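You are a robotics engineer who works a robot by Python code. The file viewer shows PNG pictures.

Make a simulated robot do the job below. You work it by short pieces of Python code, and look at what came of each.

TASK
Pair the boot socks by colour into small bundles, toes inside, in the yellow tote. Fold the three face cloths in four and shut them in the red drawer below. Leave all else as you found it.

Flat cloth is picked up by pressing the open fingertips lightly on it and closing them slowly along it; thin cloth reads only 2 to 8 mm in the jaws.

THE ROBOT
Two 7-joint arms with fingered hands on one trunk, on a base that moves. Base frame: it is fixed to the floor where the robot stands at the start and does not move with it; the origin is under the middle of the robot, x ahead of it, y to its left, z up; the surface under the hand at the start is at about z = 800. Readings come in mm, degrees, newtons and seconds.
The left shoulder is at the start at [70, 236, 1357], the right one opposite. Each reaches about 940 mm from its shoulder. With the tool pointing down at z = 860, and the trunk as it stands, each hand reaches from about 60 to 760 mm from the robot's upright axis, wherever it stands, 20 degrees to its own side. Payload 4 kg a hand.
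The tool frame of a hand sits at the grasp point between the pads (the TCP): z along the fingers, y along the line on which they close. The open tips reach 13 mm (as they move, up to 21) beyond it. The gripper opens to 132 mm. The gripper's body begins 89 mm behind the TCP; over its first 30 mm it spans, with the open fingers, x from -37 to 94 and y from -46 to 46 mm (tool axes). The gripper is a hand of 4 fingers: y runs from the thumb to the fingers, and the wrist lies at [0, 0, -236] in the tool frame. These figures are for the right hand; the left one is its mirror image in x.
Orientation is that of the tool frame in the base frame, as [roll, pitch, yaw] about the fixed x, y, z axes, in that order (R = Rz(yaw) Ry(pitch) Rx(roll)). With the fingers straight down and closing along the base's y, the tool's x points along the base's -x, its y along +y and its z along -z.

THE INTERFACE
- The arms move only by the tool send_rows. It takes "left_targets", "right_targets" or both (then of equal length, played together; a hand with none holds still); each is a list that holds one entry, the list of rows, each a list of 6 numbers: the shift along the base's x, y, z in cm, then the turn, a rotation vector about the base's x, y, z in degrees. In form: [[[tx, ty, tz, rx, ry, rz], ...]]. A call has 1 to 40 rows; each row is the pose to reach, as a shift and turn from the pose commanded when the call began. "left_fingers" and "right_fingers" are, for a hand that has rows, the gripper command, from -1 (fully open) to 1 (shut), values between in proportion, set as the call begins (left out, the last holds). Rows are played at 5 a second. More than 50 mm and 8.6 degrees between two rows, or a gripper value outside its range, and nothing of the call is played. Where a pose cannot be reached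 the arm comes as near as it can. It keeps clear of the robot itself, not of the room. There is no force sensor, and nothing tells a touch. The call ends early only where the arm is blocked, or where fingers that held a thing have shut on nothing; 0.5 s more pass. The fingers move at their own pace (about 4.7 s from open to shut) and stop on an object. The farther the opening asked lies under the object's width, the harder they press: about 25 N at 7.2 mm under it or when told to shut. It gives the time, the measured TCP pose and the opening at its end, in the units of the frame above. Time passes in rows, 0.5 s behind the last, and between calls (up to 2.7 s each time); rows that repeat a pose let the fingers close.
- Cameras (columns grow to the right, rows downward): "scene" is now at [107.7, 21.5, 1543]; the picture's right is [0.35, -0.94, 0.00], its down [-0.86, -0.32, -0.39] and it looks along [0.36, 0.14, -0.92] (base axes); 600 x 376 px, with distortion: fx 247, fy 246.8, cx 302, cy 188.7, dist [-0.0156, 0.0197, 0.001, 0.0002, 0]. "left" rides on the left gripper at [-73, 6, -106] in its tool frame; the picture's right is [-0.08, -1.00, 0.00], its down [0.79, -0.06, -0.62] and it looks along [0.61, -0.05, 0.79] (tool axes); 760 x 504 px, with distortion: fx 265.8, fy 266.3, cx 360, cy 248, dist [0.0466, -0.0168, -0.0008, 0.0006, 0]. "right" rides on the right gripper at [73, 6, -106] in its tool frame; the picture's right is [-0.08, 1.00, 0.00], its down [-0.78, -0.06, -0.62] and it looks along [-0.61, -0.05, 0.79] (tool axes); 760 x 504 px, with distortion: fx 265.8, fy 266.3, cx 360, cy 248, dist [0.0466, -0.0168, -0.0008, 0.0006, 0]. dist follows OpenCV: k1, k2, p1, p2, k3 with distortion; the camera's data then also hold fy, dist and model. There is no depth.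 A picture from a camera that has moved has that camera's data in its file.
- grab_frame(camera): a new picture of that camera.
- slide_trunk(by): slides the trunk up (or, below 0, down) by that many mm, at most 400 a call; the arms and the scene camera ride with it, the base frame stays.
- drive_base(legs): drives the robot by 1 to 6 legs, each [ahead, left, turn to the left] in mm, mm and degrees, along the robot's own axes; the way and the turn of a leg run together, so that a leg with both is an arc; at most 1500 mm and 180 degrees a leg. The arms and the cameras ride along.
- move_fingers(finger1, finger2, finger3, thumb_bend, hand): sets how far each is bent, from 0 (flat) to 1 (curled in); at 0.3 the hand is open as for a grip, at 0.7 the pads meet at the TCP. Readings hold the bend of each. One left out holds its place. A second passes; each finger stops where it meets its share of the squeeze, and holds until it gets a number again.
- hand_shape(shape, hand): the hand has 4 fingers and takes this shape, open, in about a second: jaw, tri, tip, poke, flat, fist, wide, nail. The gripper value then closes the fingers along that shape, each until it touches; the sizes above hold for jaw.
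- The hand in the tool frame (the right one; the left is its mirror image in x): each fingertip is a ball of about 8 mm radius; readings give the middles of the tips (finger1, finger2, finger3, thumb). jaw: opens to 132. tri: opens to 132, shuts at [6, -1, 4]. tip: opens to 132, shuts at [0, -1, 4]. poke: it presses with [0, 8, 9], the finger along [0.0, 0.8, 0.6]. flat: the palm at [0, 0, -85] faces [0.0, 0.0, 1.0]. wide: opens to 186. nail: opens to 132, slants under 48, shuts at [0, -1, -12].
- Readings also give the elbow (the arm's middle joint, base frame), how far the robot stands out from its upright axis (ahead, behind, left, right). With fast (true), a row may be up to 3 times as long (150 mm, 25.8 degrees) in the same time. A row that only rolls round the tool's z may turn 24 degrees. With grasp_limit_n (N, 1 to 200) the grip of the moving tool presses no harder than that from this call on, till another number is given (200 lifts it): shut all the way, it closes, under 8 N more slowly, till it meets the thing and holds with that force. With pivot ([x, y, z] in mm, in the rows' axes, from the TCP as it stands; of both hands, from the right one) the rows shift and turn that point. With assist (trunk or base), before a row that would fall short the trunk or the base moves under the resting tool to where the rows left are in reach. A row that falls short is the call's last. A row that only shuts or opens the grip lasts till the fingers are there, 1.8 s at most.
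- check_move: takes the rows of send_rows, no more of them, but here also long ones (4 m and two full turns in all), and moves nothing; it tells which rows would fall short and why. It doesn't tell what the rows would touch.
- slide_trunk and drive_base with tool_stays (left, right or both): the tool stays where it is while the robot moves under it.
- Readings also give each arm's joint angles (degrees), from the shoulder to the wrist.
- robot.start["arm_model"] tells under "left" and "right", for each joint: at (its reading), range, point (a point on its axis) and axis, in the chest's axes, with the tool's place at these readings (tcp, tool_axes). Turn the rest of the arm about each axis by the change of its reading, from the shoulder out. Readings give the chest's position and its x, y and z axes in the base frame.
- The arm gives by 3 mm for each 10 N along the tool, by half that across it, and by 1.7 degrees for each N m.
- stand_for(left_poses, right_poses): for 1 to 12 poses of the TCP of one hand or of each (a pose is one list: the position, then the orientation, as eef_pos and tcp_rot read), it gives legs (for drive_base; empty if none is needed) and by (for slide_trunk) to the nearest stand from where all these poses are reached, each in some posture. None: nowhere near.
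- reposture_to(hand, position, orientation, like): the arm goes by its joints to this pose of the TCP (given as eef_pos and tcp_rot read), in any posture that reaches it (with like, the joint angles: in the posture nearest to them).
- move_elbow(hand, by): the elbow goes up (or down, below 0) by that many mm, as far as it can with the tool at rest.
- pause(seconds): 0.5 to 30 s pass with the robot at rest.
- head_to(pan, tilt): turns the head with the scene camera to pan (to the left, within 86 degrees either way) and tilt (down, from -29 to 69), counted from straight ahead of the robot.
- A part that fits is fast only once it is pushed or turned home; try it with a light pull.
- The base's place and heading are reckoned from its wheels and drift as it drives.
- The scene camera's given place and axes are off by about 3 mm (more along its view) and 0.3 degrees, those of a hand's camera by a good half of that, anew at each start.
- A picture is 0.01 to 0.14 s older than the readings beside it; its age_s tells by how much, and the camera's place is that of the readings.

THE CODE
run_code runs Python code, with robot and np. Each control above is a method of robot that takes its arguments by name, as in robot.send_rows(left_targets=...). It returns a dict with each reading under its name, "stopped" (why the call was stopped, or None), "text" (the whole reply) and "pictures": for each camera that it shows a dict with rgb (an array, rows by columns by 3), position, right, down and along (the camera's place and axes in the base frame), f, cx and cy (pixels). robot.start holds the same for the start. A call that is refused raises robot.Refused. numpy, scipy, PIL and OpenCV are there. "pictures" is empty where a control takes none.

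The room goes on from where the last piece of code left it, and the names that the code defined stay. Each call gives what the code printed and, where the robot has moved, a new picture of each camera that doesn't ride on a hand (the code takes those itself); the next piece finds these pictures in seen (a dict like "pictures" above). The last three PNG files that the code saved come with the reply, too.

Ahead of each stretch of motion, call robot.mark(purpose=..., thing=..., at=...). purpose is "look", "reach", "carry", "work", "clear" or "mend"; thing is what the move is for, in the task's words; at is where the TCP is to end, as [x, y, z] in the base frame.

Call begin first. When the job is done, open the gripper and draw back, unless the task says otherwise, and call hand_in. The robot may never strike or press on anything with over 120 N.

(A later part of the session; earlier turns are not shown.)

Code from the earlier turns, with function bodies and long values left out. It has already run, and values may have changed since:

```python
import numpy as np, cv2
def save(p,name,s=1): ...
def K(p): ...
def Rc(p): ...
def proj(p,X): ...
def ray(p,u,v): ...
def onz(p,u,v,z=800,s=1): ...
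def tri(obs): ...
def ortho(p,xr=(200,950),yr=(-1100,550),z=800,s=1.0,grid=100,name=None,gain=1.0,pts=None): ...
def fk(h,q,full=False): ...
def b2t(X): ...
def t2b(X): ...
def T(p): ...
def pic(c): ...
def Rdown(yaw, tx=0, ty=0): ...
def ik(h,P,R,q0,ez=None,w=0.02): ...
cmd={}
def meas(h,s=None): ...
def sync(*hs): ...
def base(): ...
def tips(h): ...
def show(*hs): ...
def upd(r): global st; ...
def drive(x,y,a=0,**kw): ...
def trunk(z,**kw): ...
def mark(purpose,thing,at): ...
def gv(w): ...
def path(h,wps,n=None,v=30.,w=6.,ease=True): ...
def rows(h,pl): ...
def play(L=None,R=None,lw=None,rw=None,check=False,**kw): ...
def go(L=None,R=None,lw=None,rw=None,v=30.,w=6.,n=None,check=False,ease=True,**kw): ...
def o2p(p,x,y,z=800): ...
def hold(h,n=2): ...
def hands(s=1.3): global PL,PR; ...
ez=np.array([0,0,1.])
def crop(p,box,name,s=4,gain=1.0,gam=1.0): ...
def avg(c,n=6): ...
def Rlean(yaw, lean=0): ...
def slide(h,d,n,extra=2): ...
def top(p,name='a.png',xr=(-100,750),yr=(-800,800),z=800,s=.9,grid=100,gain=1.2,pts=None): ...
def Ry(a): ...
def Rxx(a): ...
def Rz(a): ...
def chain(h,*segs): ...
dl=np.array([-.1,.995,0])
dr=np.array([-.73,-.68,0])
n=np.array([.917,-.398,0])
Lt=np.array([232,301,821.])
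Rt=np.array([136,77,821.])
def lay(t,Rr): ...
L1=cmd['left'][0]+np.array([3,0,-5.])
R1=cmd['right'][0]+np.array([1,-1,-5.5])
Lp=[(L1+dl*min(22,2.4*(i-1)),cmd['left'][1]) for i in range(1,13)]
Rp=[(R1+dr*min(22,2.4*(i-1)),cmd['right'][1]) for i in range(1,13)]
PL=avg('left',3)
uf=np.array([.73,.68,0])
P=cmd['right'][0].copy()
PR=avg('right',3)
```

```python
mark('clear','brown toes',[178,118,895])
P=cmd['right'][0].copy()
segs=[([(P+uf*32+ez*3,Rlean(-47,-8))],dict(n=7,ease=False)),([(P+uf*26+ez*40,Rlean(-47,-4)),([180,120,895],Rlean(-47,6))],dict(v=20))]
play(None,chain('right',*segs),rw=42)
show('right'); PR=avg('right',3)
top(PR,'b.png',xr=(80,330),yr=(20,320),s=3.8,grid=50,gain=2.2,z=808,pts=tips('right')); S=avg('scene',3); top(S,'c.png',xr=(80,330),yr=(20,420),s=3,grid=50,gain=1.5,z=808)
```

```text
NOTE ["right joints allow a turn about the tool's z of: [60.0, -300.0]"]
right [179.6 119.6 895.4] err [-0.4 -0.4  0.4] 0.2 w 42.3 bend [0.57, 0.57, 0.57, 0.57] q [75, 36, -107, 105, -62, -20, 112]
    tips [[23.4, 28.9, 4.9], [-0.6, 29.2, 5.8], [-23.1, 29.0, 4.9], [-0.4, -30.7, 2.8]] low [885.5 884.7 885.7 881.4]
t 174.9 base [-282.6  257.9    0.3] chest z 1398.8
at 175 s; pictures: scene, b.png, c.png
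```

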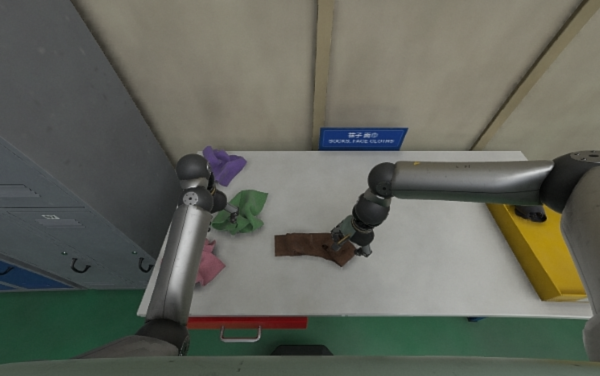

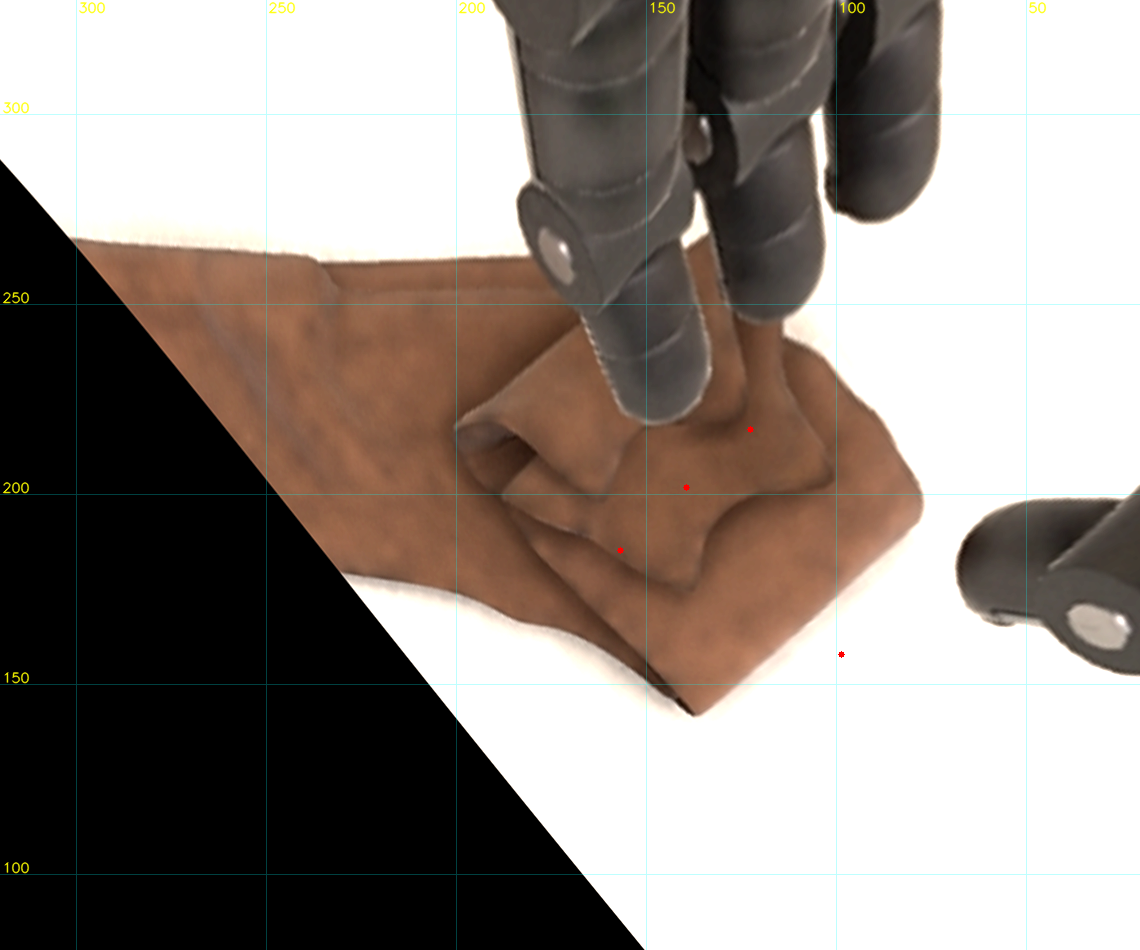

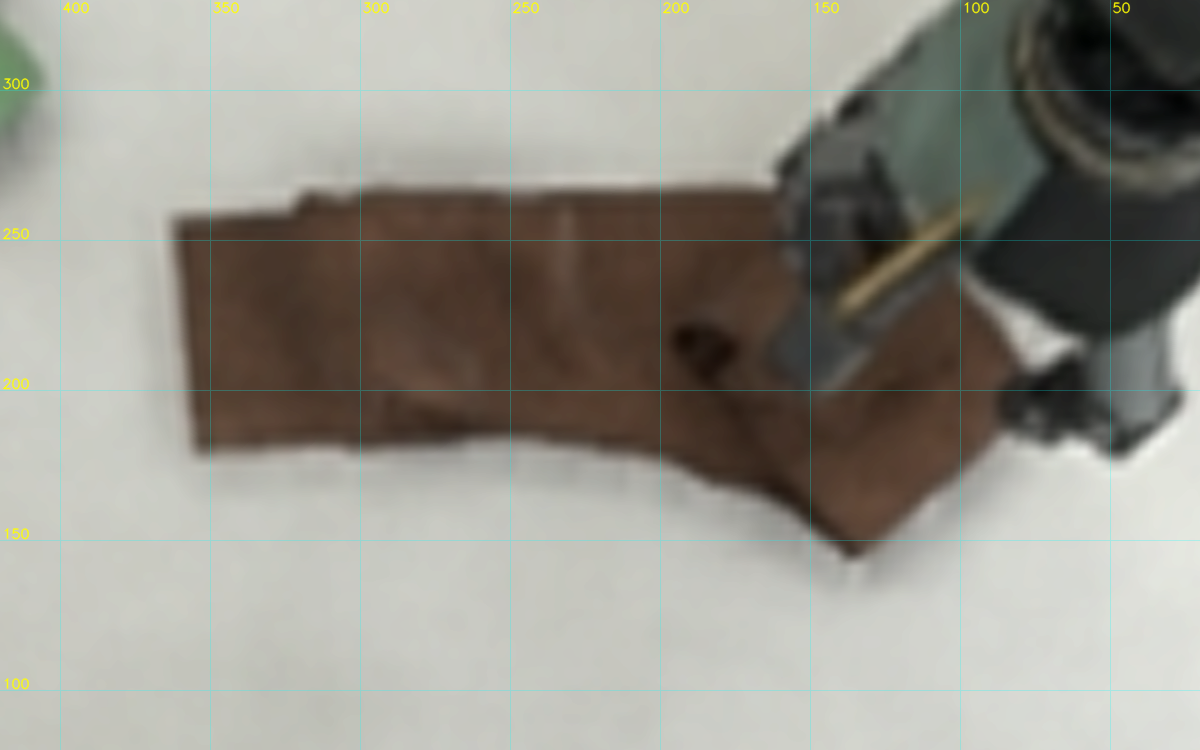

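```python
un=np.array([.74,.67,0]); E=np.array([169,107,0.]); Rg=Rlean(-48,15)
Pg=E-un*13+ez*808.5-Rg@np.array([0,-30.5,3.2])
mark('reach','fold at the brown foot',Pg)
go(None,[(Pg+ez*35-un*3,Rg),(Pg,Rg)],v=16)
show('right')
play(None,slide('right',un*14+ez*(-3),8,2),rw=0,grasp_limit_n=12)
show('right'); PR=pic('right'); crop(PR,(200,50,700,350),'a.png',2.5,2.0)
mark('work','roll the brown pair over the heel',[224,224,838])
P=cmd['right'][0].copy()
W=[(P+un*8+ez*30,Rlean(-44,8)),([216,165,873],Rlean(-25,-10)),([223,198,868],Rlean(-8,-20)),([225,226,838],Rlean(2,-27))]
if go(None,W,v=14,check=True):
    go(None,W,v=14)
    show('right'); PR=avg('right',3); crop(PR,(150,30,700,350),'b.png',2.3,2.0)
```

```text
NOTE ["right joints allow a turn about the tool's z of: [210.0, -290.0]"]
right [179.6 117.2 821.5] err [-1.  -0.3  2. ] 0.2 w 42.3 bend [0.57, 0.57, 0.57, 0.57] q [66, 40, -111, 101, -40, -28, 98]
    tips [[23.4, 28.9, 4.9], [-0.6, 29.2, 5.8], [-23.1, 29.0, 4.9], [-0.1, -29.3, 3.5]] low [816.2 815.5 816.4 802.5]
t 176.4 base [-282.6  257.9    0.3] chest z 1398.9
NOTE ["right joints allow a turn about the tool's z of: [210.0, -290.0]"]
right [192.2 128.2 820.5] err [1.2 1.4 4. ] 0.8 w 0.7 bend [0.7, 0.68, 0.71, 0.68] q [66, 38, -110, 98, -40, -27, 98]
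    tips [[22.8, 7.4, 6.3], [0.2, 10.1, 6.1], [-23.2, 5.3, 5.8], [-0.4, -14.0, 4.5]] low [808.3 809.4 808.5 804.4]
t 178.9 base [-282.6  257.9    0.3] chest z 1398.7
every row is in reach
NOTE ["right joints allow a turn about the tool's z of: [110.0, -240.0]"]
right [224.2 225.9 837.7] err [-0.8 -0.1 -0.3] 0.2 w 0.0 bend [0.73, 0.68, 0.73, 0.69] q [71, -21, -132, 41, -78, 2, 68]
    tips [[22.4, 2.2, 3.9], [-0.7, 12.1, 5.7], [-23.6, 1.0, 3.3], [0.0, -10.5, 4.1]] low [825.1 819.1 826.4 830.8]
t 183.3 base [-282.6  257.9    0.3] chest z 1399.0
at 183 s; pictures: scene, a.png, b.png
```

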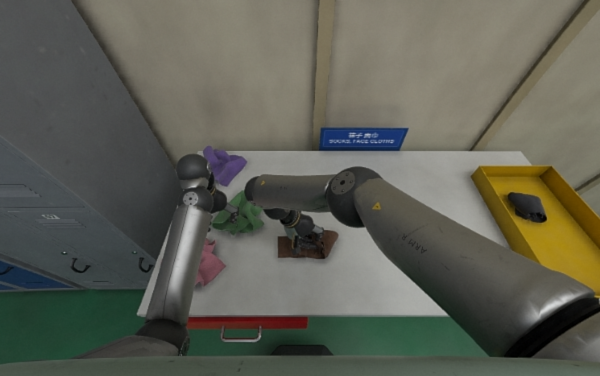

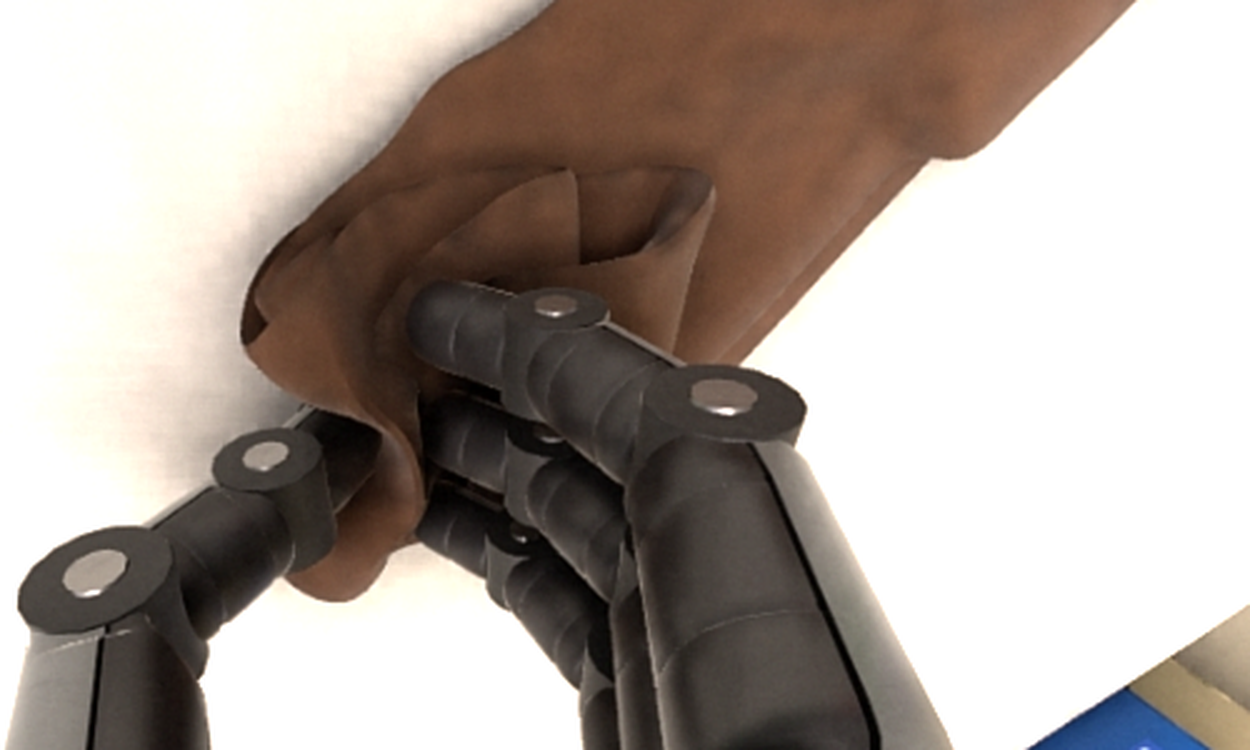

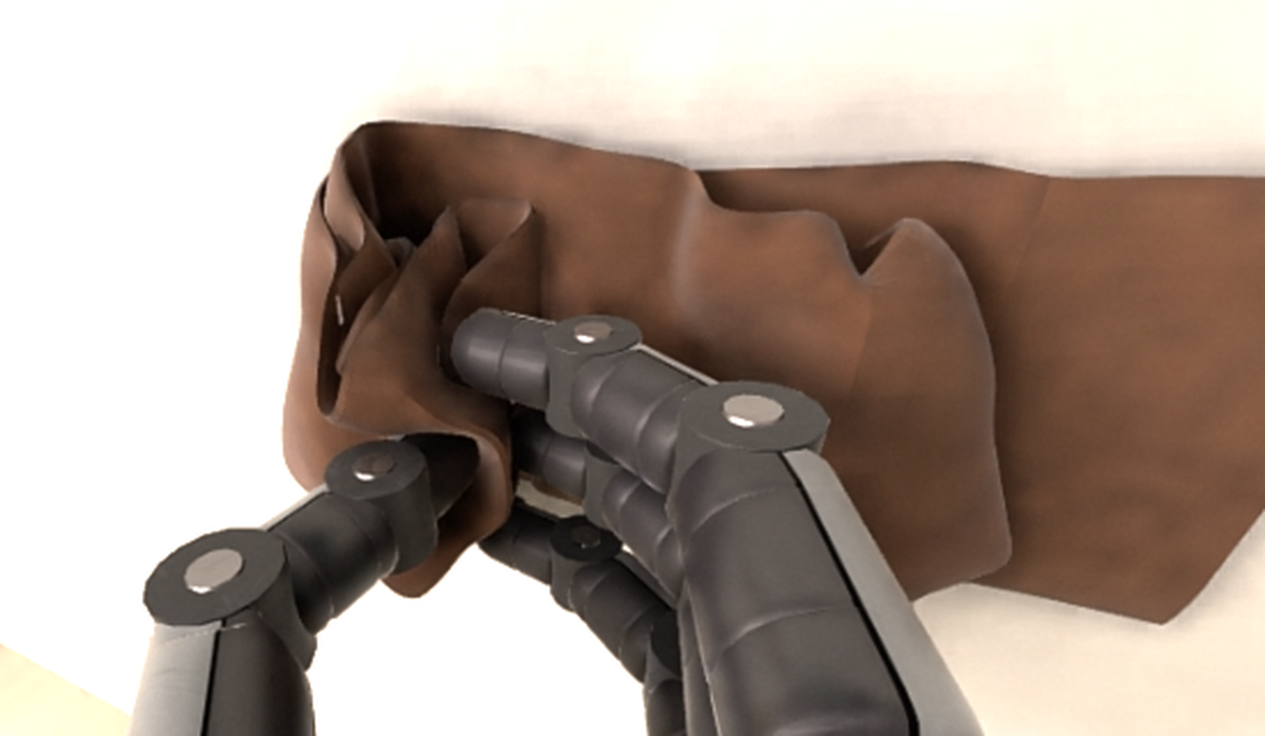

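```python
segs=[([([225,264,841],Rlean(2,-10))],dict(n=8,ease=False)),([([225,256,880],Rlean(0,-6)),([218,185,905],Rlean(-15,6))],dict(v=20))]
if play(None,chain('right',*segs),check=True):
    mark('clear','brown roll',[218,185,905])
    play(None,chain('right',*segs),rw=42)
    show('right'); PR=avg('right',3)
    top(PR,'b.png',xr=(110,330),yr=(80,400),s=3.8,grid=50,gain=2.2,z=808,pts=tips('right')); S=avg('scene',3); top(S,'c.png',xr=(80,330),yr=(20,420),s=3,grid=50,gain=1.5,z=808)
```

```text
every row is in reach
NOTE ["right joints allow a turn about the tool's z of: [100.0, -270.0]"]
right [216.7 184.3 905.2] err [-1.3 -0.7  0.2] 0.2 w 42.3 bend [0.57, 0.57, 0.57, 0.57] q [80, 24, -110, 94, -60, -10, 83]
    tips [[23.4, 29.1, 4.9], [-0.4, 29.3, 5.1], [-23.6, 28.9, 6.1], [-0.8, -30.8, 3.9]] low [895.3 895.2 894.2 890.1]
t 187.1 base [-282.6  257.9    0.3] chest z 1398.9
at 187 s; pictures: scene, b.png, c.png
```

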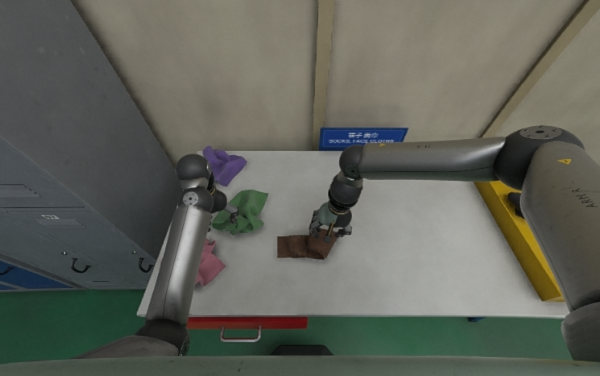

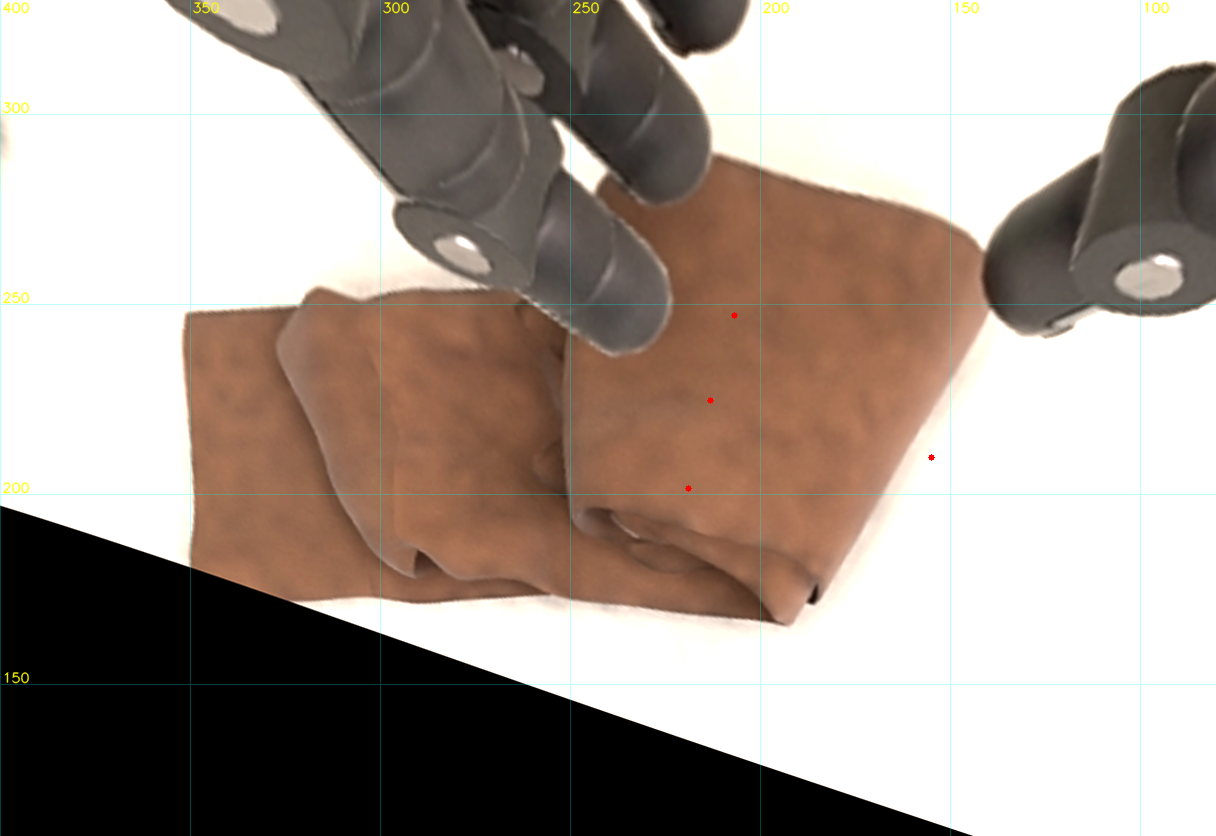

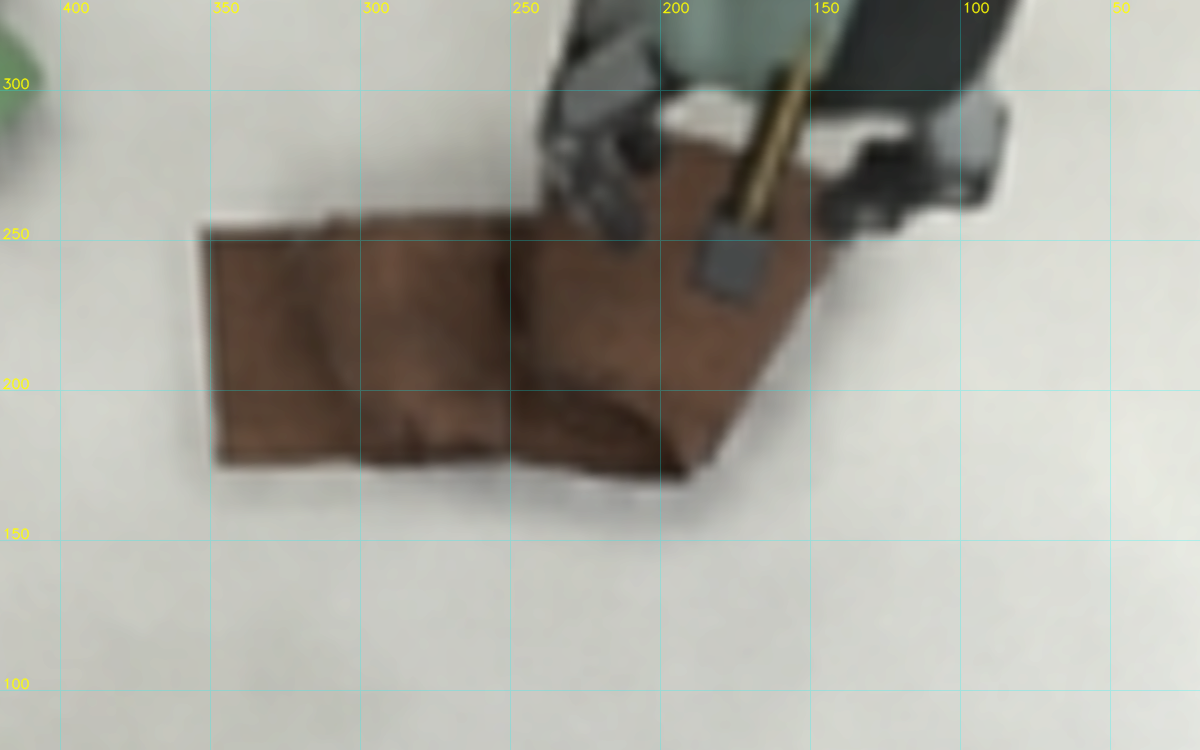

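```python
un=np.array([.47,.88,0]); E=np.array([214,163,0.]); Rg=Rlean(-28,15)
Pg=E-un*12+ez*808.5-Rg@np.array([0,-30.5,3.2]); P=Pg+un*14-ez*3
def mk(ln,ln2):
    W=[(P+un*6+ez*32,Rlean(-24,9)),([222,236,882],Rlean(-12,-4)),([216,275,878],Rlean(2,ln*.7)),([212,308,845],Rlean(10,ln))]
    segs=[([([208,343,846],Rlean(10,ln2))],dict(n=7,ease=False)),([([208,336,885],Rlean(6,ln2+3)),([214,300,925],Rlean(2,2))],dict(v=20))]
    return W,segs
for ln,ln2 in [(-25,-10),(-15,-3),(-8,4)]:
    W,segs=mk(ln,ln2)
    play(None,chain('right',([(Pg+ez*35,Rg),(Pg,Rg)],dict(v=40)),(W,dict(v=22)),*segs),check=True)
```

```text
right hand would fall short: row 17, 18, 19, 20, 21, 22 (row 17: the arm would meet the robot's body; short by 10.0 mm and 2.0 degrees; another posture of the arm reaches the last pose; with assist the robot looks for a place from which the rows are in reach)
every row is in reach
every row is in reach
at 187 s; pictures: scene
```

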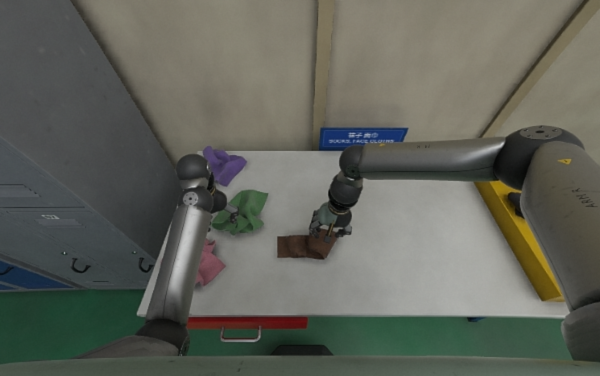

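```python
W,segs=mk(-15,-3)
mark('reach','heel fold of the brown roll',Pg)
go(None,[(Pg+ez*40-un*3,Rg),(Pg,Rg)],v=16)
show('right')
play(None,slide('right',un*14+ez*(-3),8,2),rw=0,grasp_limit_n=12)
show('right'); PR=pic('right'); crop(PR,(200,50,700,350),'a.png',2.5,2.0)
mark('work','roll the brown bundle onto its cuffs',[212,308,845])
if go(None,W[:3],v=14,check=True):
    go(None,W[:3]+[([214,292,866],Rlean(6,-13))],v=14)
    show('right'); PR=avg('right',3); crop(PR,(150,0,700,350),'b.png',2.3,2.0);S=avg('scene',3); top(S,'c.png',xr=(80,330),yr=(120,470),s=3,grid=50,gain=1.5,z=808)
```

```text
NOTE ["right joints allow a turn about the tool's z of: [200.0, -270.0]"]
right [220.9 176.4 821.1] err [-0.9 -1.3  1.6] 0.2 w 42.3 bend [0.57, 0.57, 0.57, 0.57] q [69, 29, -111, 88, -42, -16, 81]
    tips [[23.4, 29.1, 4.9], [-0.4, 29.3, 5.1], [-23.6, 28.9, 6.1], [0.6, -30.4, 2.6]] low [815.9 815.8 814.8 802.7]
t 189.0 base [-282.6  257.9    0.3] chest z 1399.0
NOTE ["right joints allow a turn about the tool's z of: [200.0, -270.0]"]
right [228.2 190.3 821.6] err [-0.2  0.2  5.1] 0.6 w 10.5 bend [0.67, 0.67, 0.7, 0.65] q [69, 27, -111, 87, -42, -15, 82]
    tips [[22.7, 12.9, 5.5], [-0.5, 13.1, 5.4], [-22.4, 7.3, 6.7], [0.0, -18.2, 3.7]] low [811.7 811.9 809.2 805.1]
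t 191.5 base [-282.6  257.9    0.3] chest z 1398.6
every row is in reach
NOTE ["right joints allow a turn about the tool's z of: [110.0, -260.0]"]
right [212.5 291.7 866.2] err [-1.5 -0.3  0.2] 0.1 w 8.0 bend [0.7, 0.67, 0.72, 0.66] q [77, -13, -119, 59, -73, -3, 70]
    tips [[23.1, 7.8, 3.3], [-0.5, 13.1, 5.4], [-22.6, 3.2, 5.6], [0.0, -12.6, 1.9]] low [853.2 850.  852.1 859.2]
t 194.8 base [-282.6  257.9    0.3] chest z 1399.3
at 195 s; pictures: scene, a.png, b.png, c.png
```

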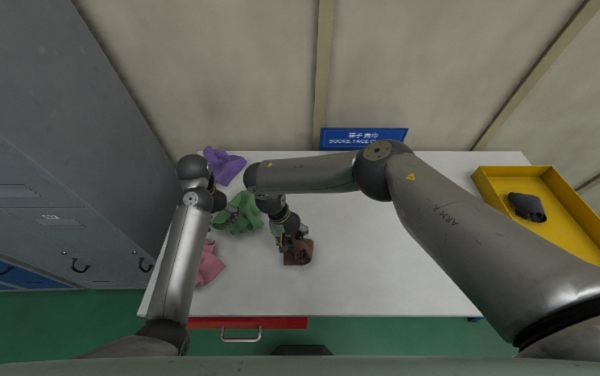

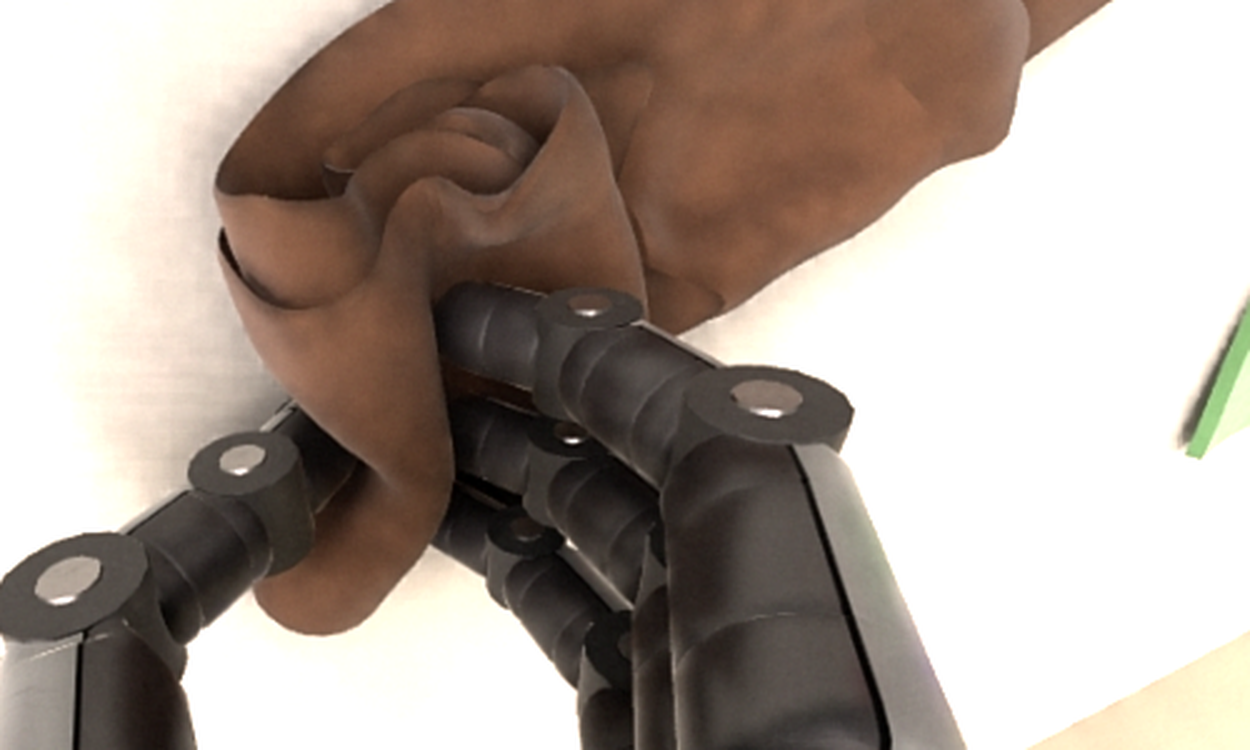

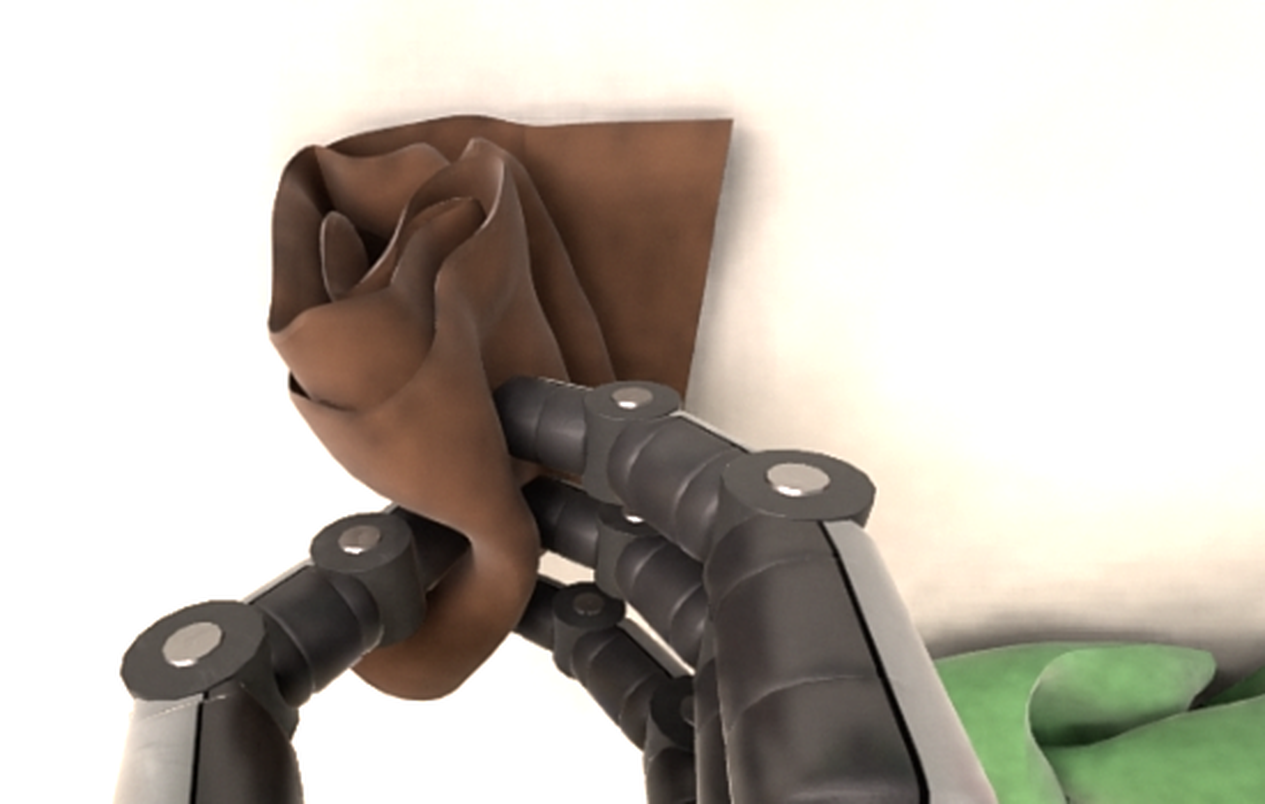

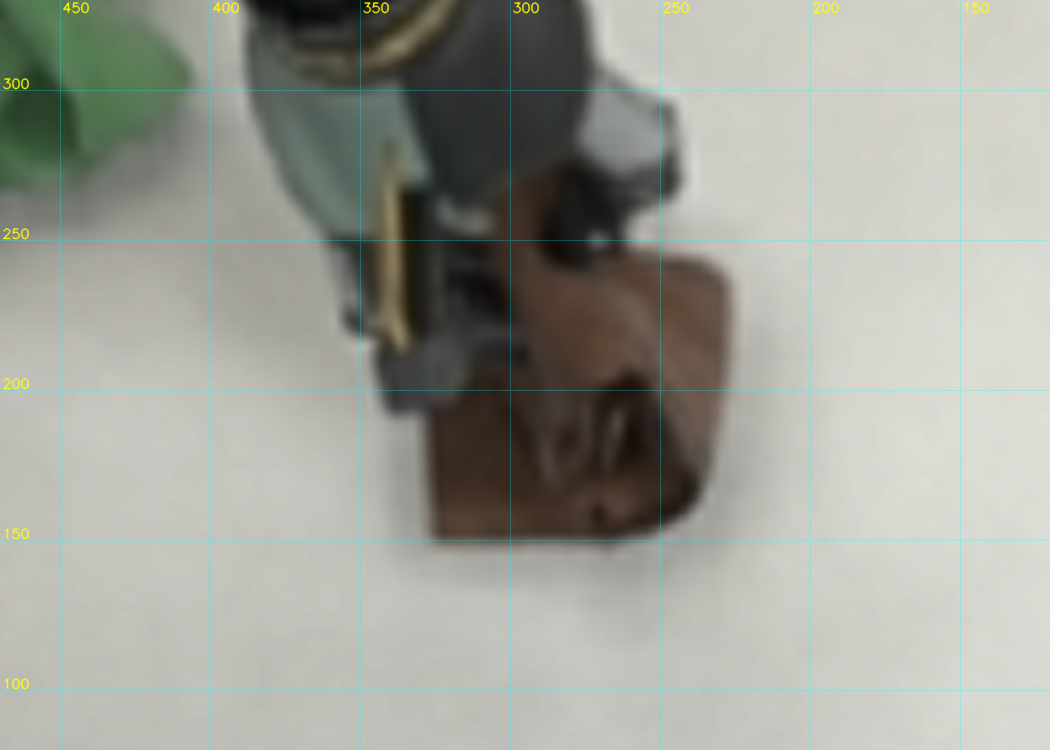

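```python
W=[([199,305,843],Rlean(10,-15))]
segs=[([([196,338,844],Rlean(10,-3))],dict(n=7,ease=False)),([([197,332,885],Rlean(6,0)),([198,290,925],Rlean(2,2))],dict(v=20))]
if play(None,chain('right',(W,dict(v=10)),*segs),check=True):
    go(None,W,v=10); show('right')
    mark('clear','brown bundle',[198,290,925])
    play(None,chain('right',*segs),rw=70)
    show('right'); PR=avg('right',3); top(PR,'b.png',xr=(100,330),yr=(160,440),s=3.6,grid=50,gain=2.0,z=815)
    S=avg('scene',3); top(S,'c.png',xr=(80,330),yr=(120,470),s=3,grid=50,gain=1.5,z=815)
```

```text
every row is in reach
NOTE ["right joints allow a turn about the tool's z of: [110.0, -250.0]"]
right [197.6 305.2 843.3] err [-1.4  0.2  0.3] 0.2 w 8.0 bend [0.7, 0.67, 0.72, 0.66] q [74, -17, -122, 55, -73, -4, 68]
    tips [[23.1, 7.8, 3.3], [-0.5, 13.1, 5.4], [-22.6, 3.2, 5.6], [0.0, -12.6, 1.9]] low [830.  826.7 829.1 836.7]
t 199.1 base [-282.6  257.9    0.3] chest z 1399.3
NOTE ["right joints allow a turn about the tool's z of: [100.0, -270.0]"]
right [197.1 289.3 924.4] err [-0.9 -0.7 -0.6] 0.4 w 70.0 bend [0.49, 0.49, 0.49, 0.49] q [82, 6, -109, 86, -67, -6, 78]
    tips [[22.8, 43.2, 4.5], [0.1, 43.5, 4.4], [-22.9, 42.4, 5.0], [-0.1, -45.0, 3.2]] low [913.2 913.4 912.9 911.7]
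t 203.1 base [-282.6  257.9    0.3] chest z 1398.5
at 203 s; pictures: scene, b.png, c.png
```

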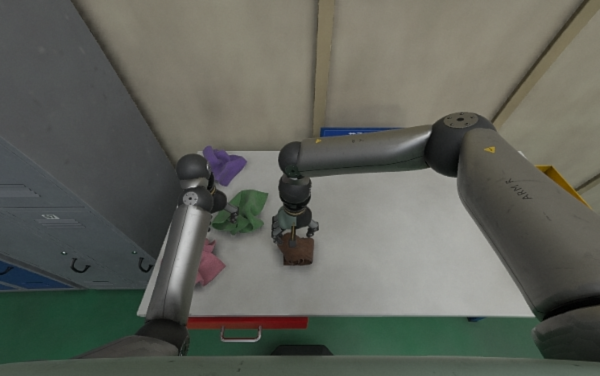

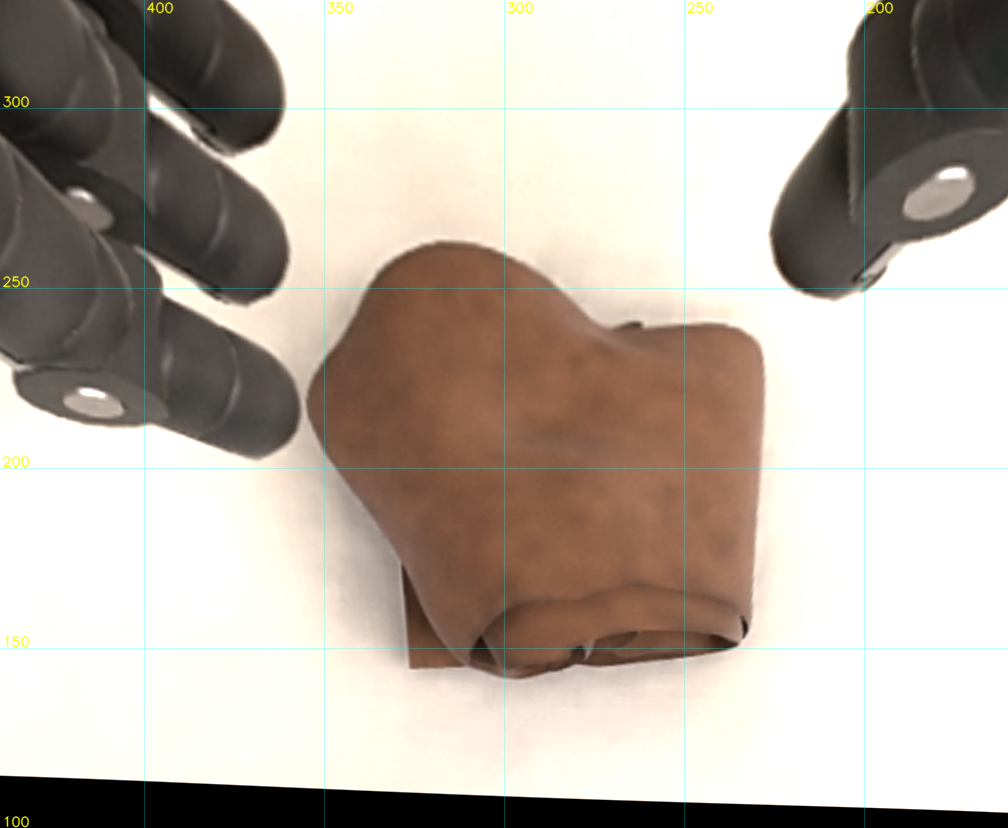

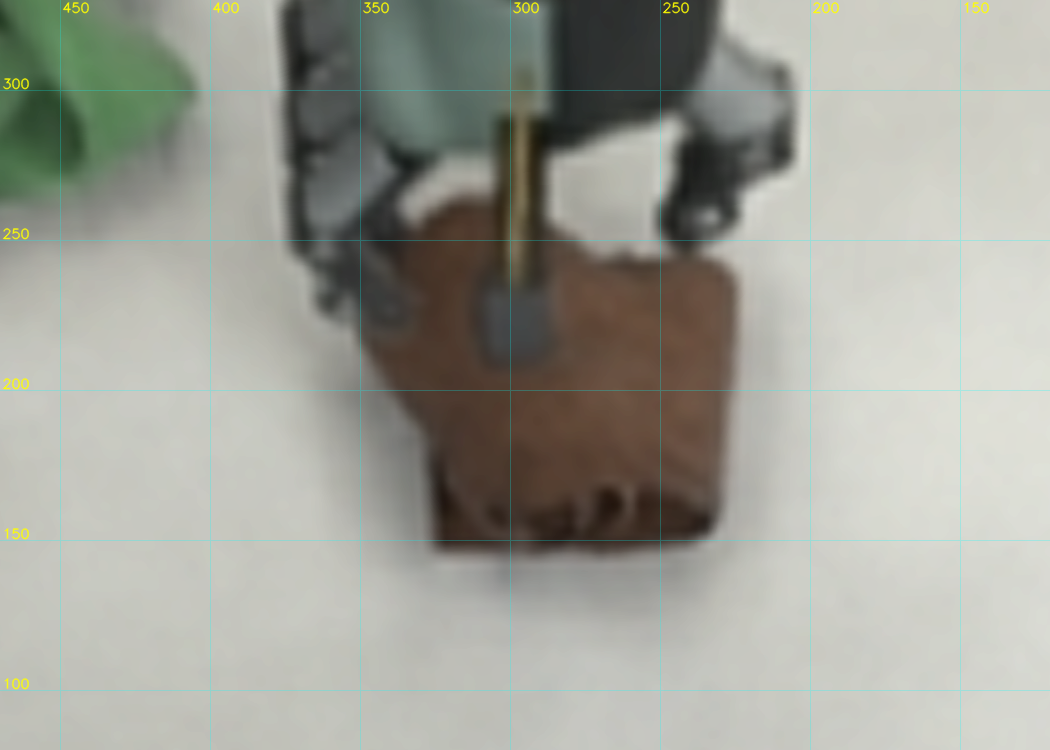

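```python
sync()
mark('reach','brown bundle',[197,290,817])
Rg=Rdown(3)
go(None,[([197,290,885],Rg),([196,290,816.5],Rg)],rw=132,v=12)
show('right'); PR=pic('right'); crop(PR,(130,30,700,380),'a.png',2.2,2.0)
play(None,hold('right',2),rw=34,grasp_limit_n=10)
show('right'); PR=pic('right'); crop(PR,(130,30,700,380),'b.png',2.2,2.0)
mark('carry','brown bundle into the yellow tote',[190,-600,821])
go(None,[[196,284,860],[196,150,925],[196,-130,940]],v=38)
show('right');PR=pic('right'); crop(PR,(130,30,700,380),'c.png',2.2,2.0)
```

```text
NOTE ["right joints allow a turn about the tool's z of: [180.0, -260.0]"]
right [195.9 290.5 816.9] err [-0.1  0.5  0.4] 0.1 w 131.2 bend [0.29, 0.3, 0.3, 0.31] q [72, -1, -116, 68, -59, -8, 69]
    tips [[23.0, 74.2, 5.2], [-0.1, 73.5, 5.1], [-23.0, 74.5, 6.0], [0.5, -75.5, 3.5]] low [803.8 803.9 803.  805.3]
t 206.0 base [-282.6  257.9    0.3] chest z 1400.2
NOTE ["right joints allow a turn about the tool's z of: [180.0, -260.0]"]
right [196.  290.4 816.6] err [-0.   0.4  0.1] 0.2 w 28.7 bend [0.65, 0.64, 0.65, 0.59] q [72, -1, -116, 68, -59, -8, 69]
    tips [[23.6, 16.2, 4.5], [0.0, 18.4, 5.0], [-23.4, 16.5, 4.2], [0.9, -24.8, 3.2]] low [804.1 803.6 804.4 805.4]
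t 208.9 base [-282.6  257.9    0.3] chest z 1400.2
NOTE ["right joints allow a turn about the tool's z of: [140.0, -210.0]"]
right [ 196.5 -129.3  940.4] err [0.5 0.7 0.4] 0.2 w 26.2 bend [0.65, 0.64, 0.64, 0.59] q [94, 61, -123, 100, -60, -3, 35]
    tips [[23.3, 15.5, 5.3], [0.0, 18.4, 5.0], [-23.2, 17.5, 4.1], [0.3, -27.7, 3.6]] low [927.  927.4 928.4 928.8]
t 213.3 base [-282.6  257.9    0.3] chest z 1399.4
at 213 s; pictures: scene, a.png, b.png, c.png
```

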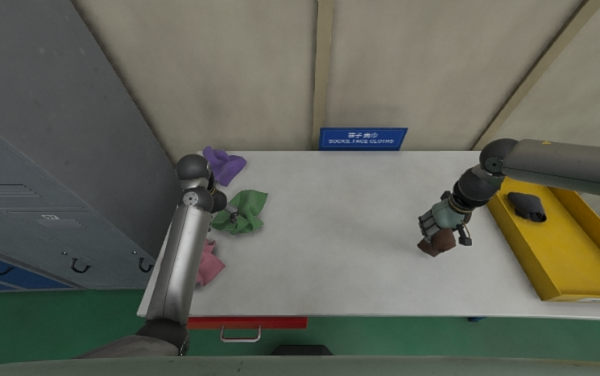

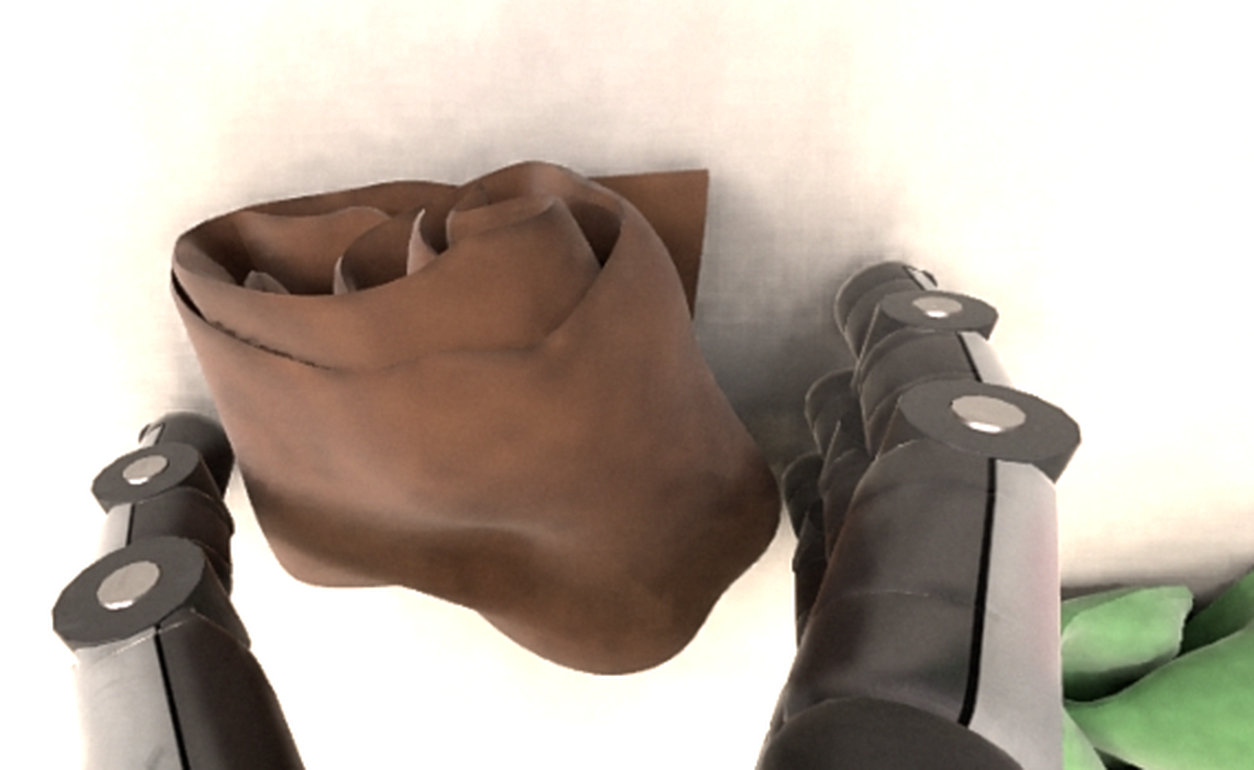

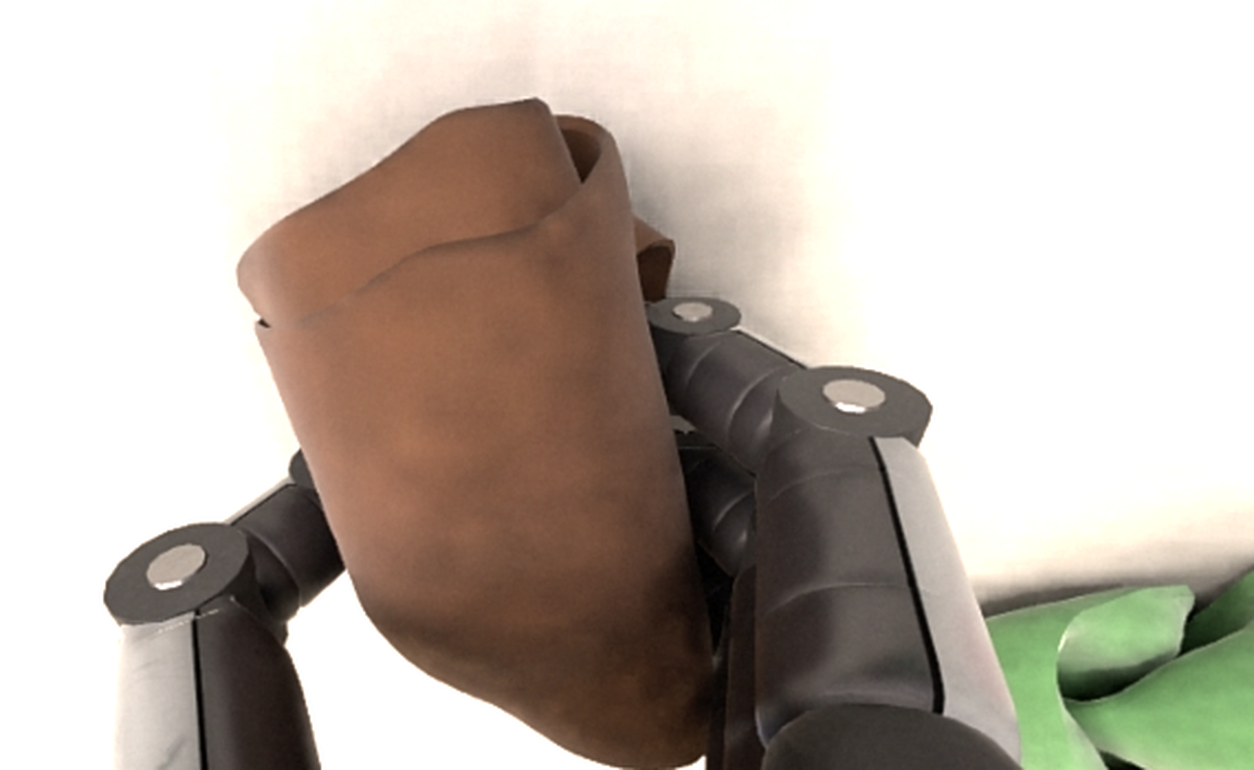

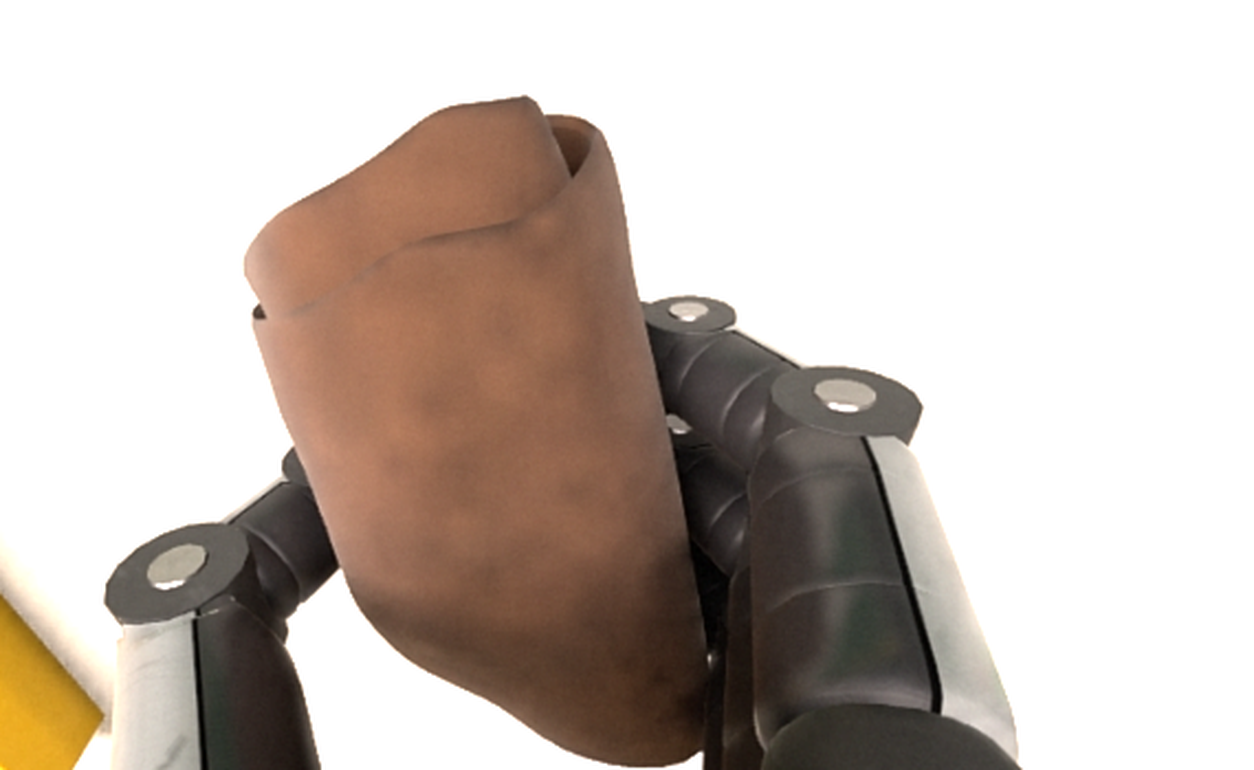

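```python
drive(-250,-40,0); show()
S=avg('scene',6); crop(S,(390,160,590,330),'a.png',6,1.5)
print([onz(S,*uv,870).round() for uv in [(396,176)]]); top(S,'b.png',xr=(0,700),yr=(-850,-200),s=1.4,grid=50,z=870)
```

```text
left [276.  214.3 935.1] err [0. 0. 0.] 0.0 w 58.1 bend [0.53, 0.52, 0.53, 0.52] q [13, 5, -4, 99, 14, -112, 86]
    tips [[-23.3, 37.4, 5.4], [-0.3, 36.4, 4.4], [22.9, 35.6, 5.1], [0.2, -39.4, 3.8]] low [921.9 922.9 922.2 923.1]
right [ 228.5 -434.9  939.9] err [0. 0. 0.] 0.0 w 26.2 bend [0.65, 0.64, 0.64, 0.59] q [94, 61, -123, 100, -60, -3, 35]
    tips [[23.3, 15.5, 5.3], [0.0, 18.4, 5.0], [-23.2, 17.5, 4.1], [0.3, -27.7, 3.6]] low [926.6 927.  927.9 928.2]
t 217.7 base [-245.   -41.2   -0.1] chest z 1399.2
[array([ 515., -411.,  870.])]
at 218 s; pictures: scene, a.png, b.png
```

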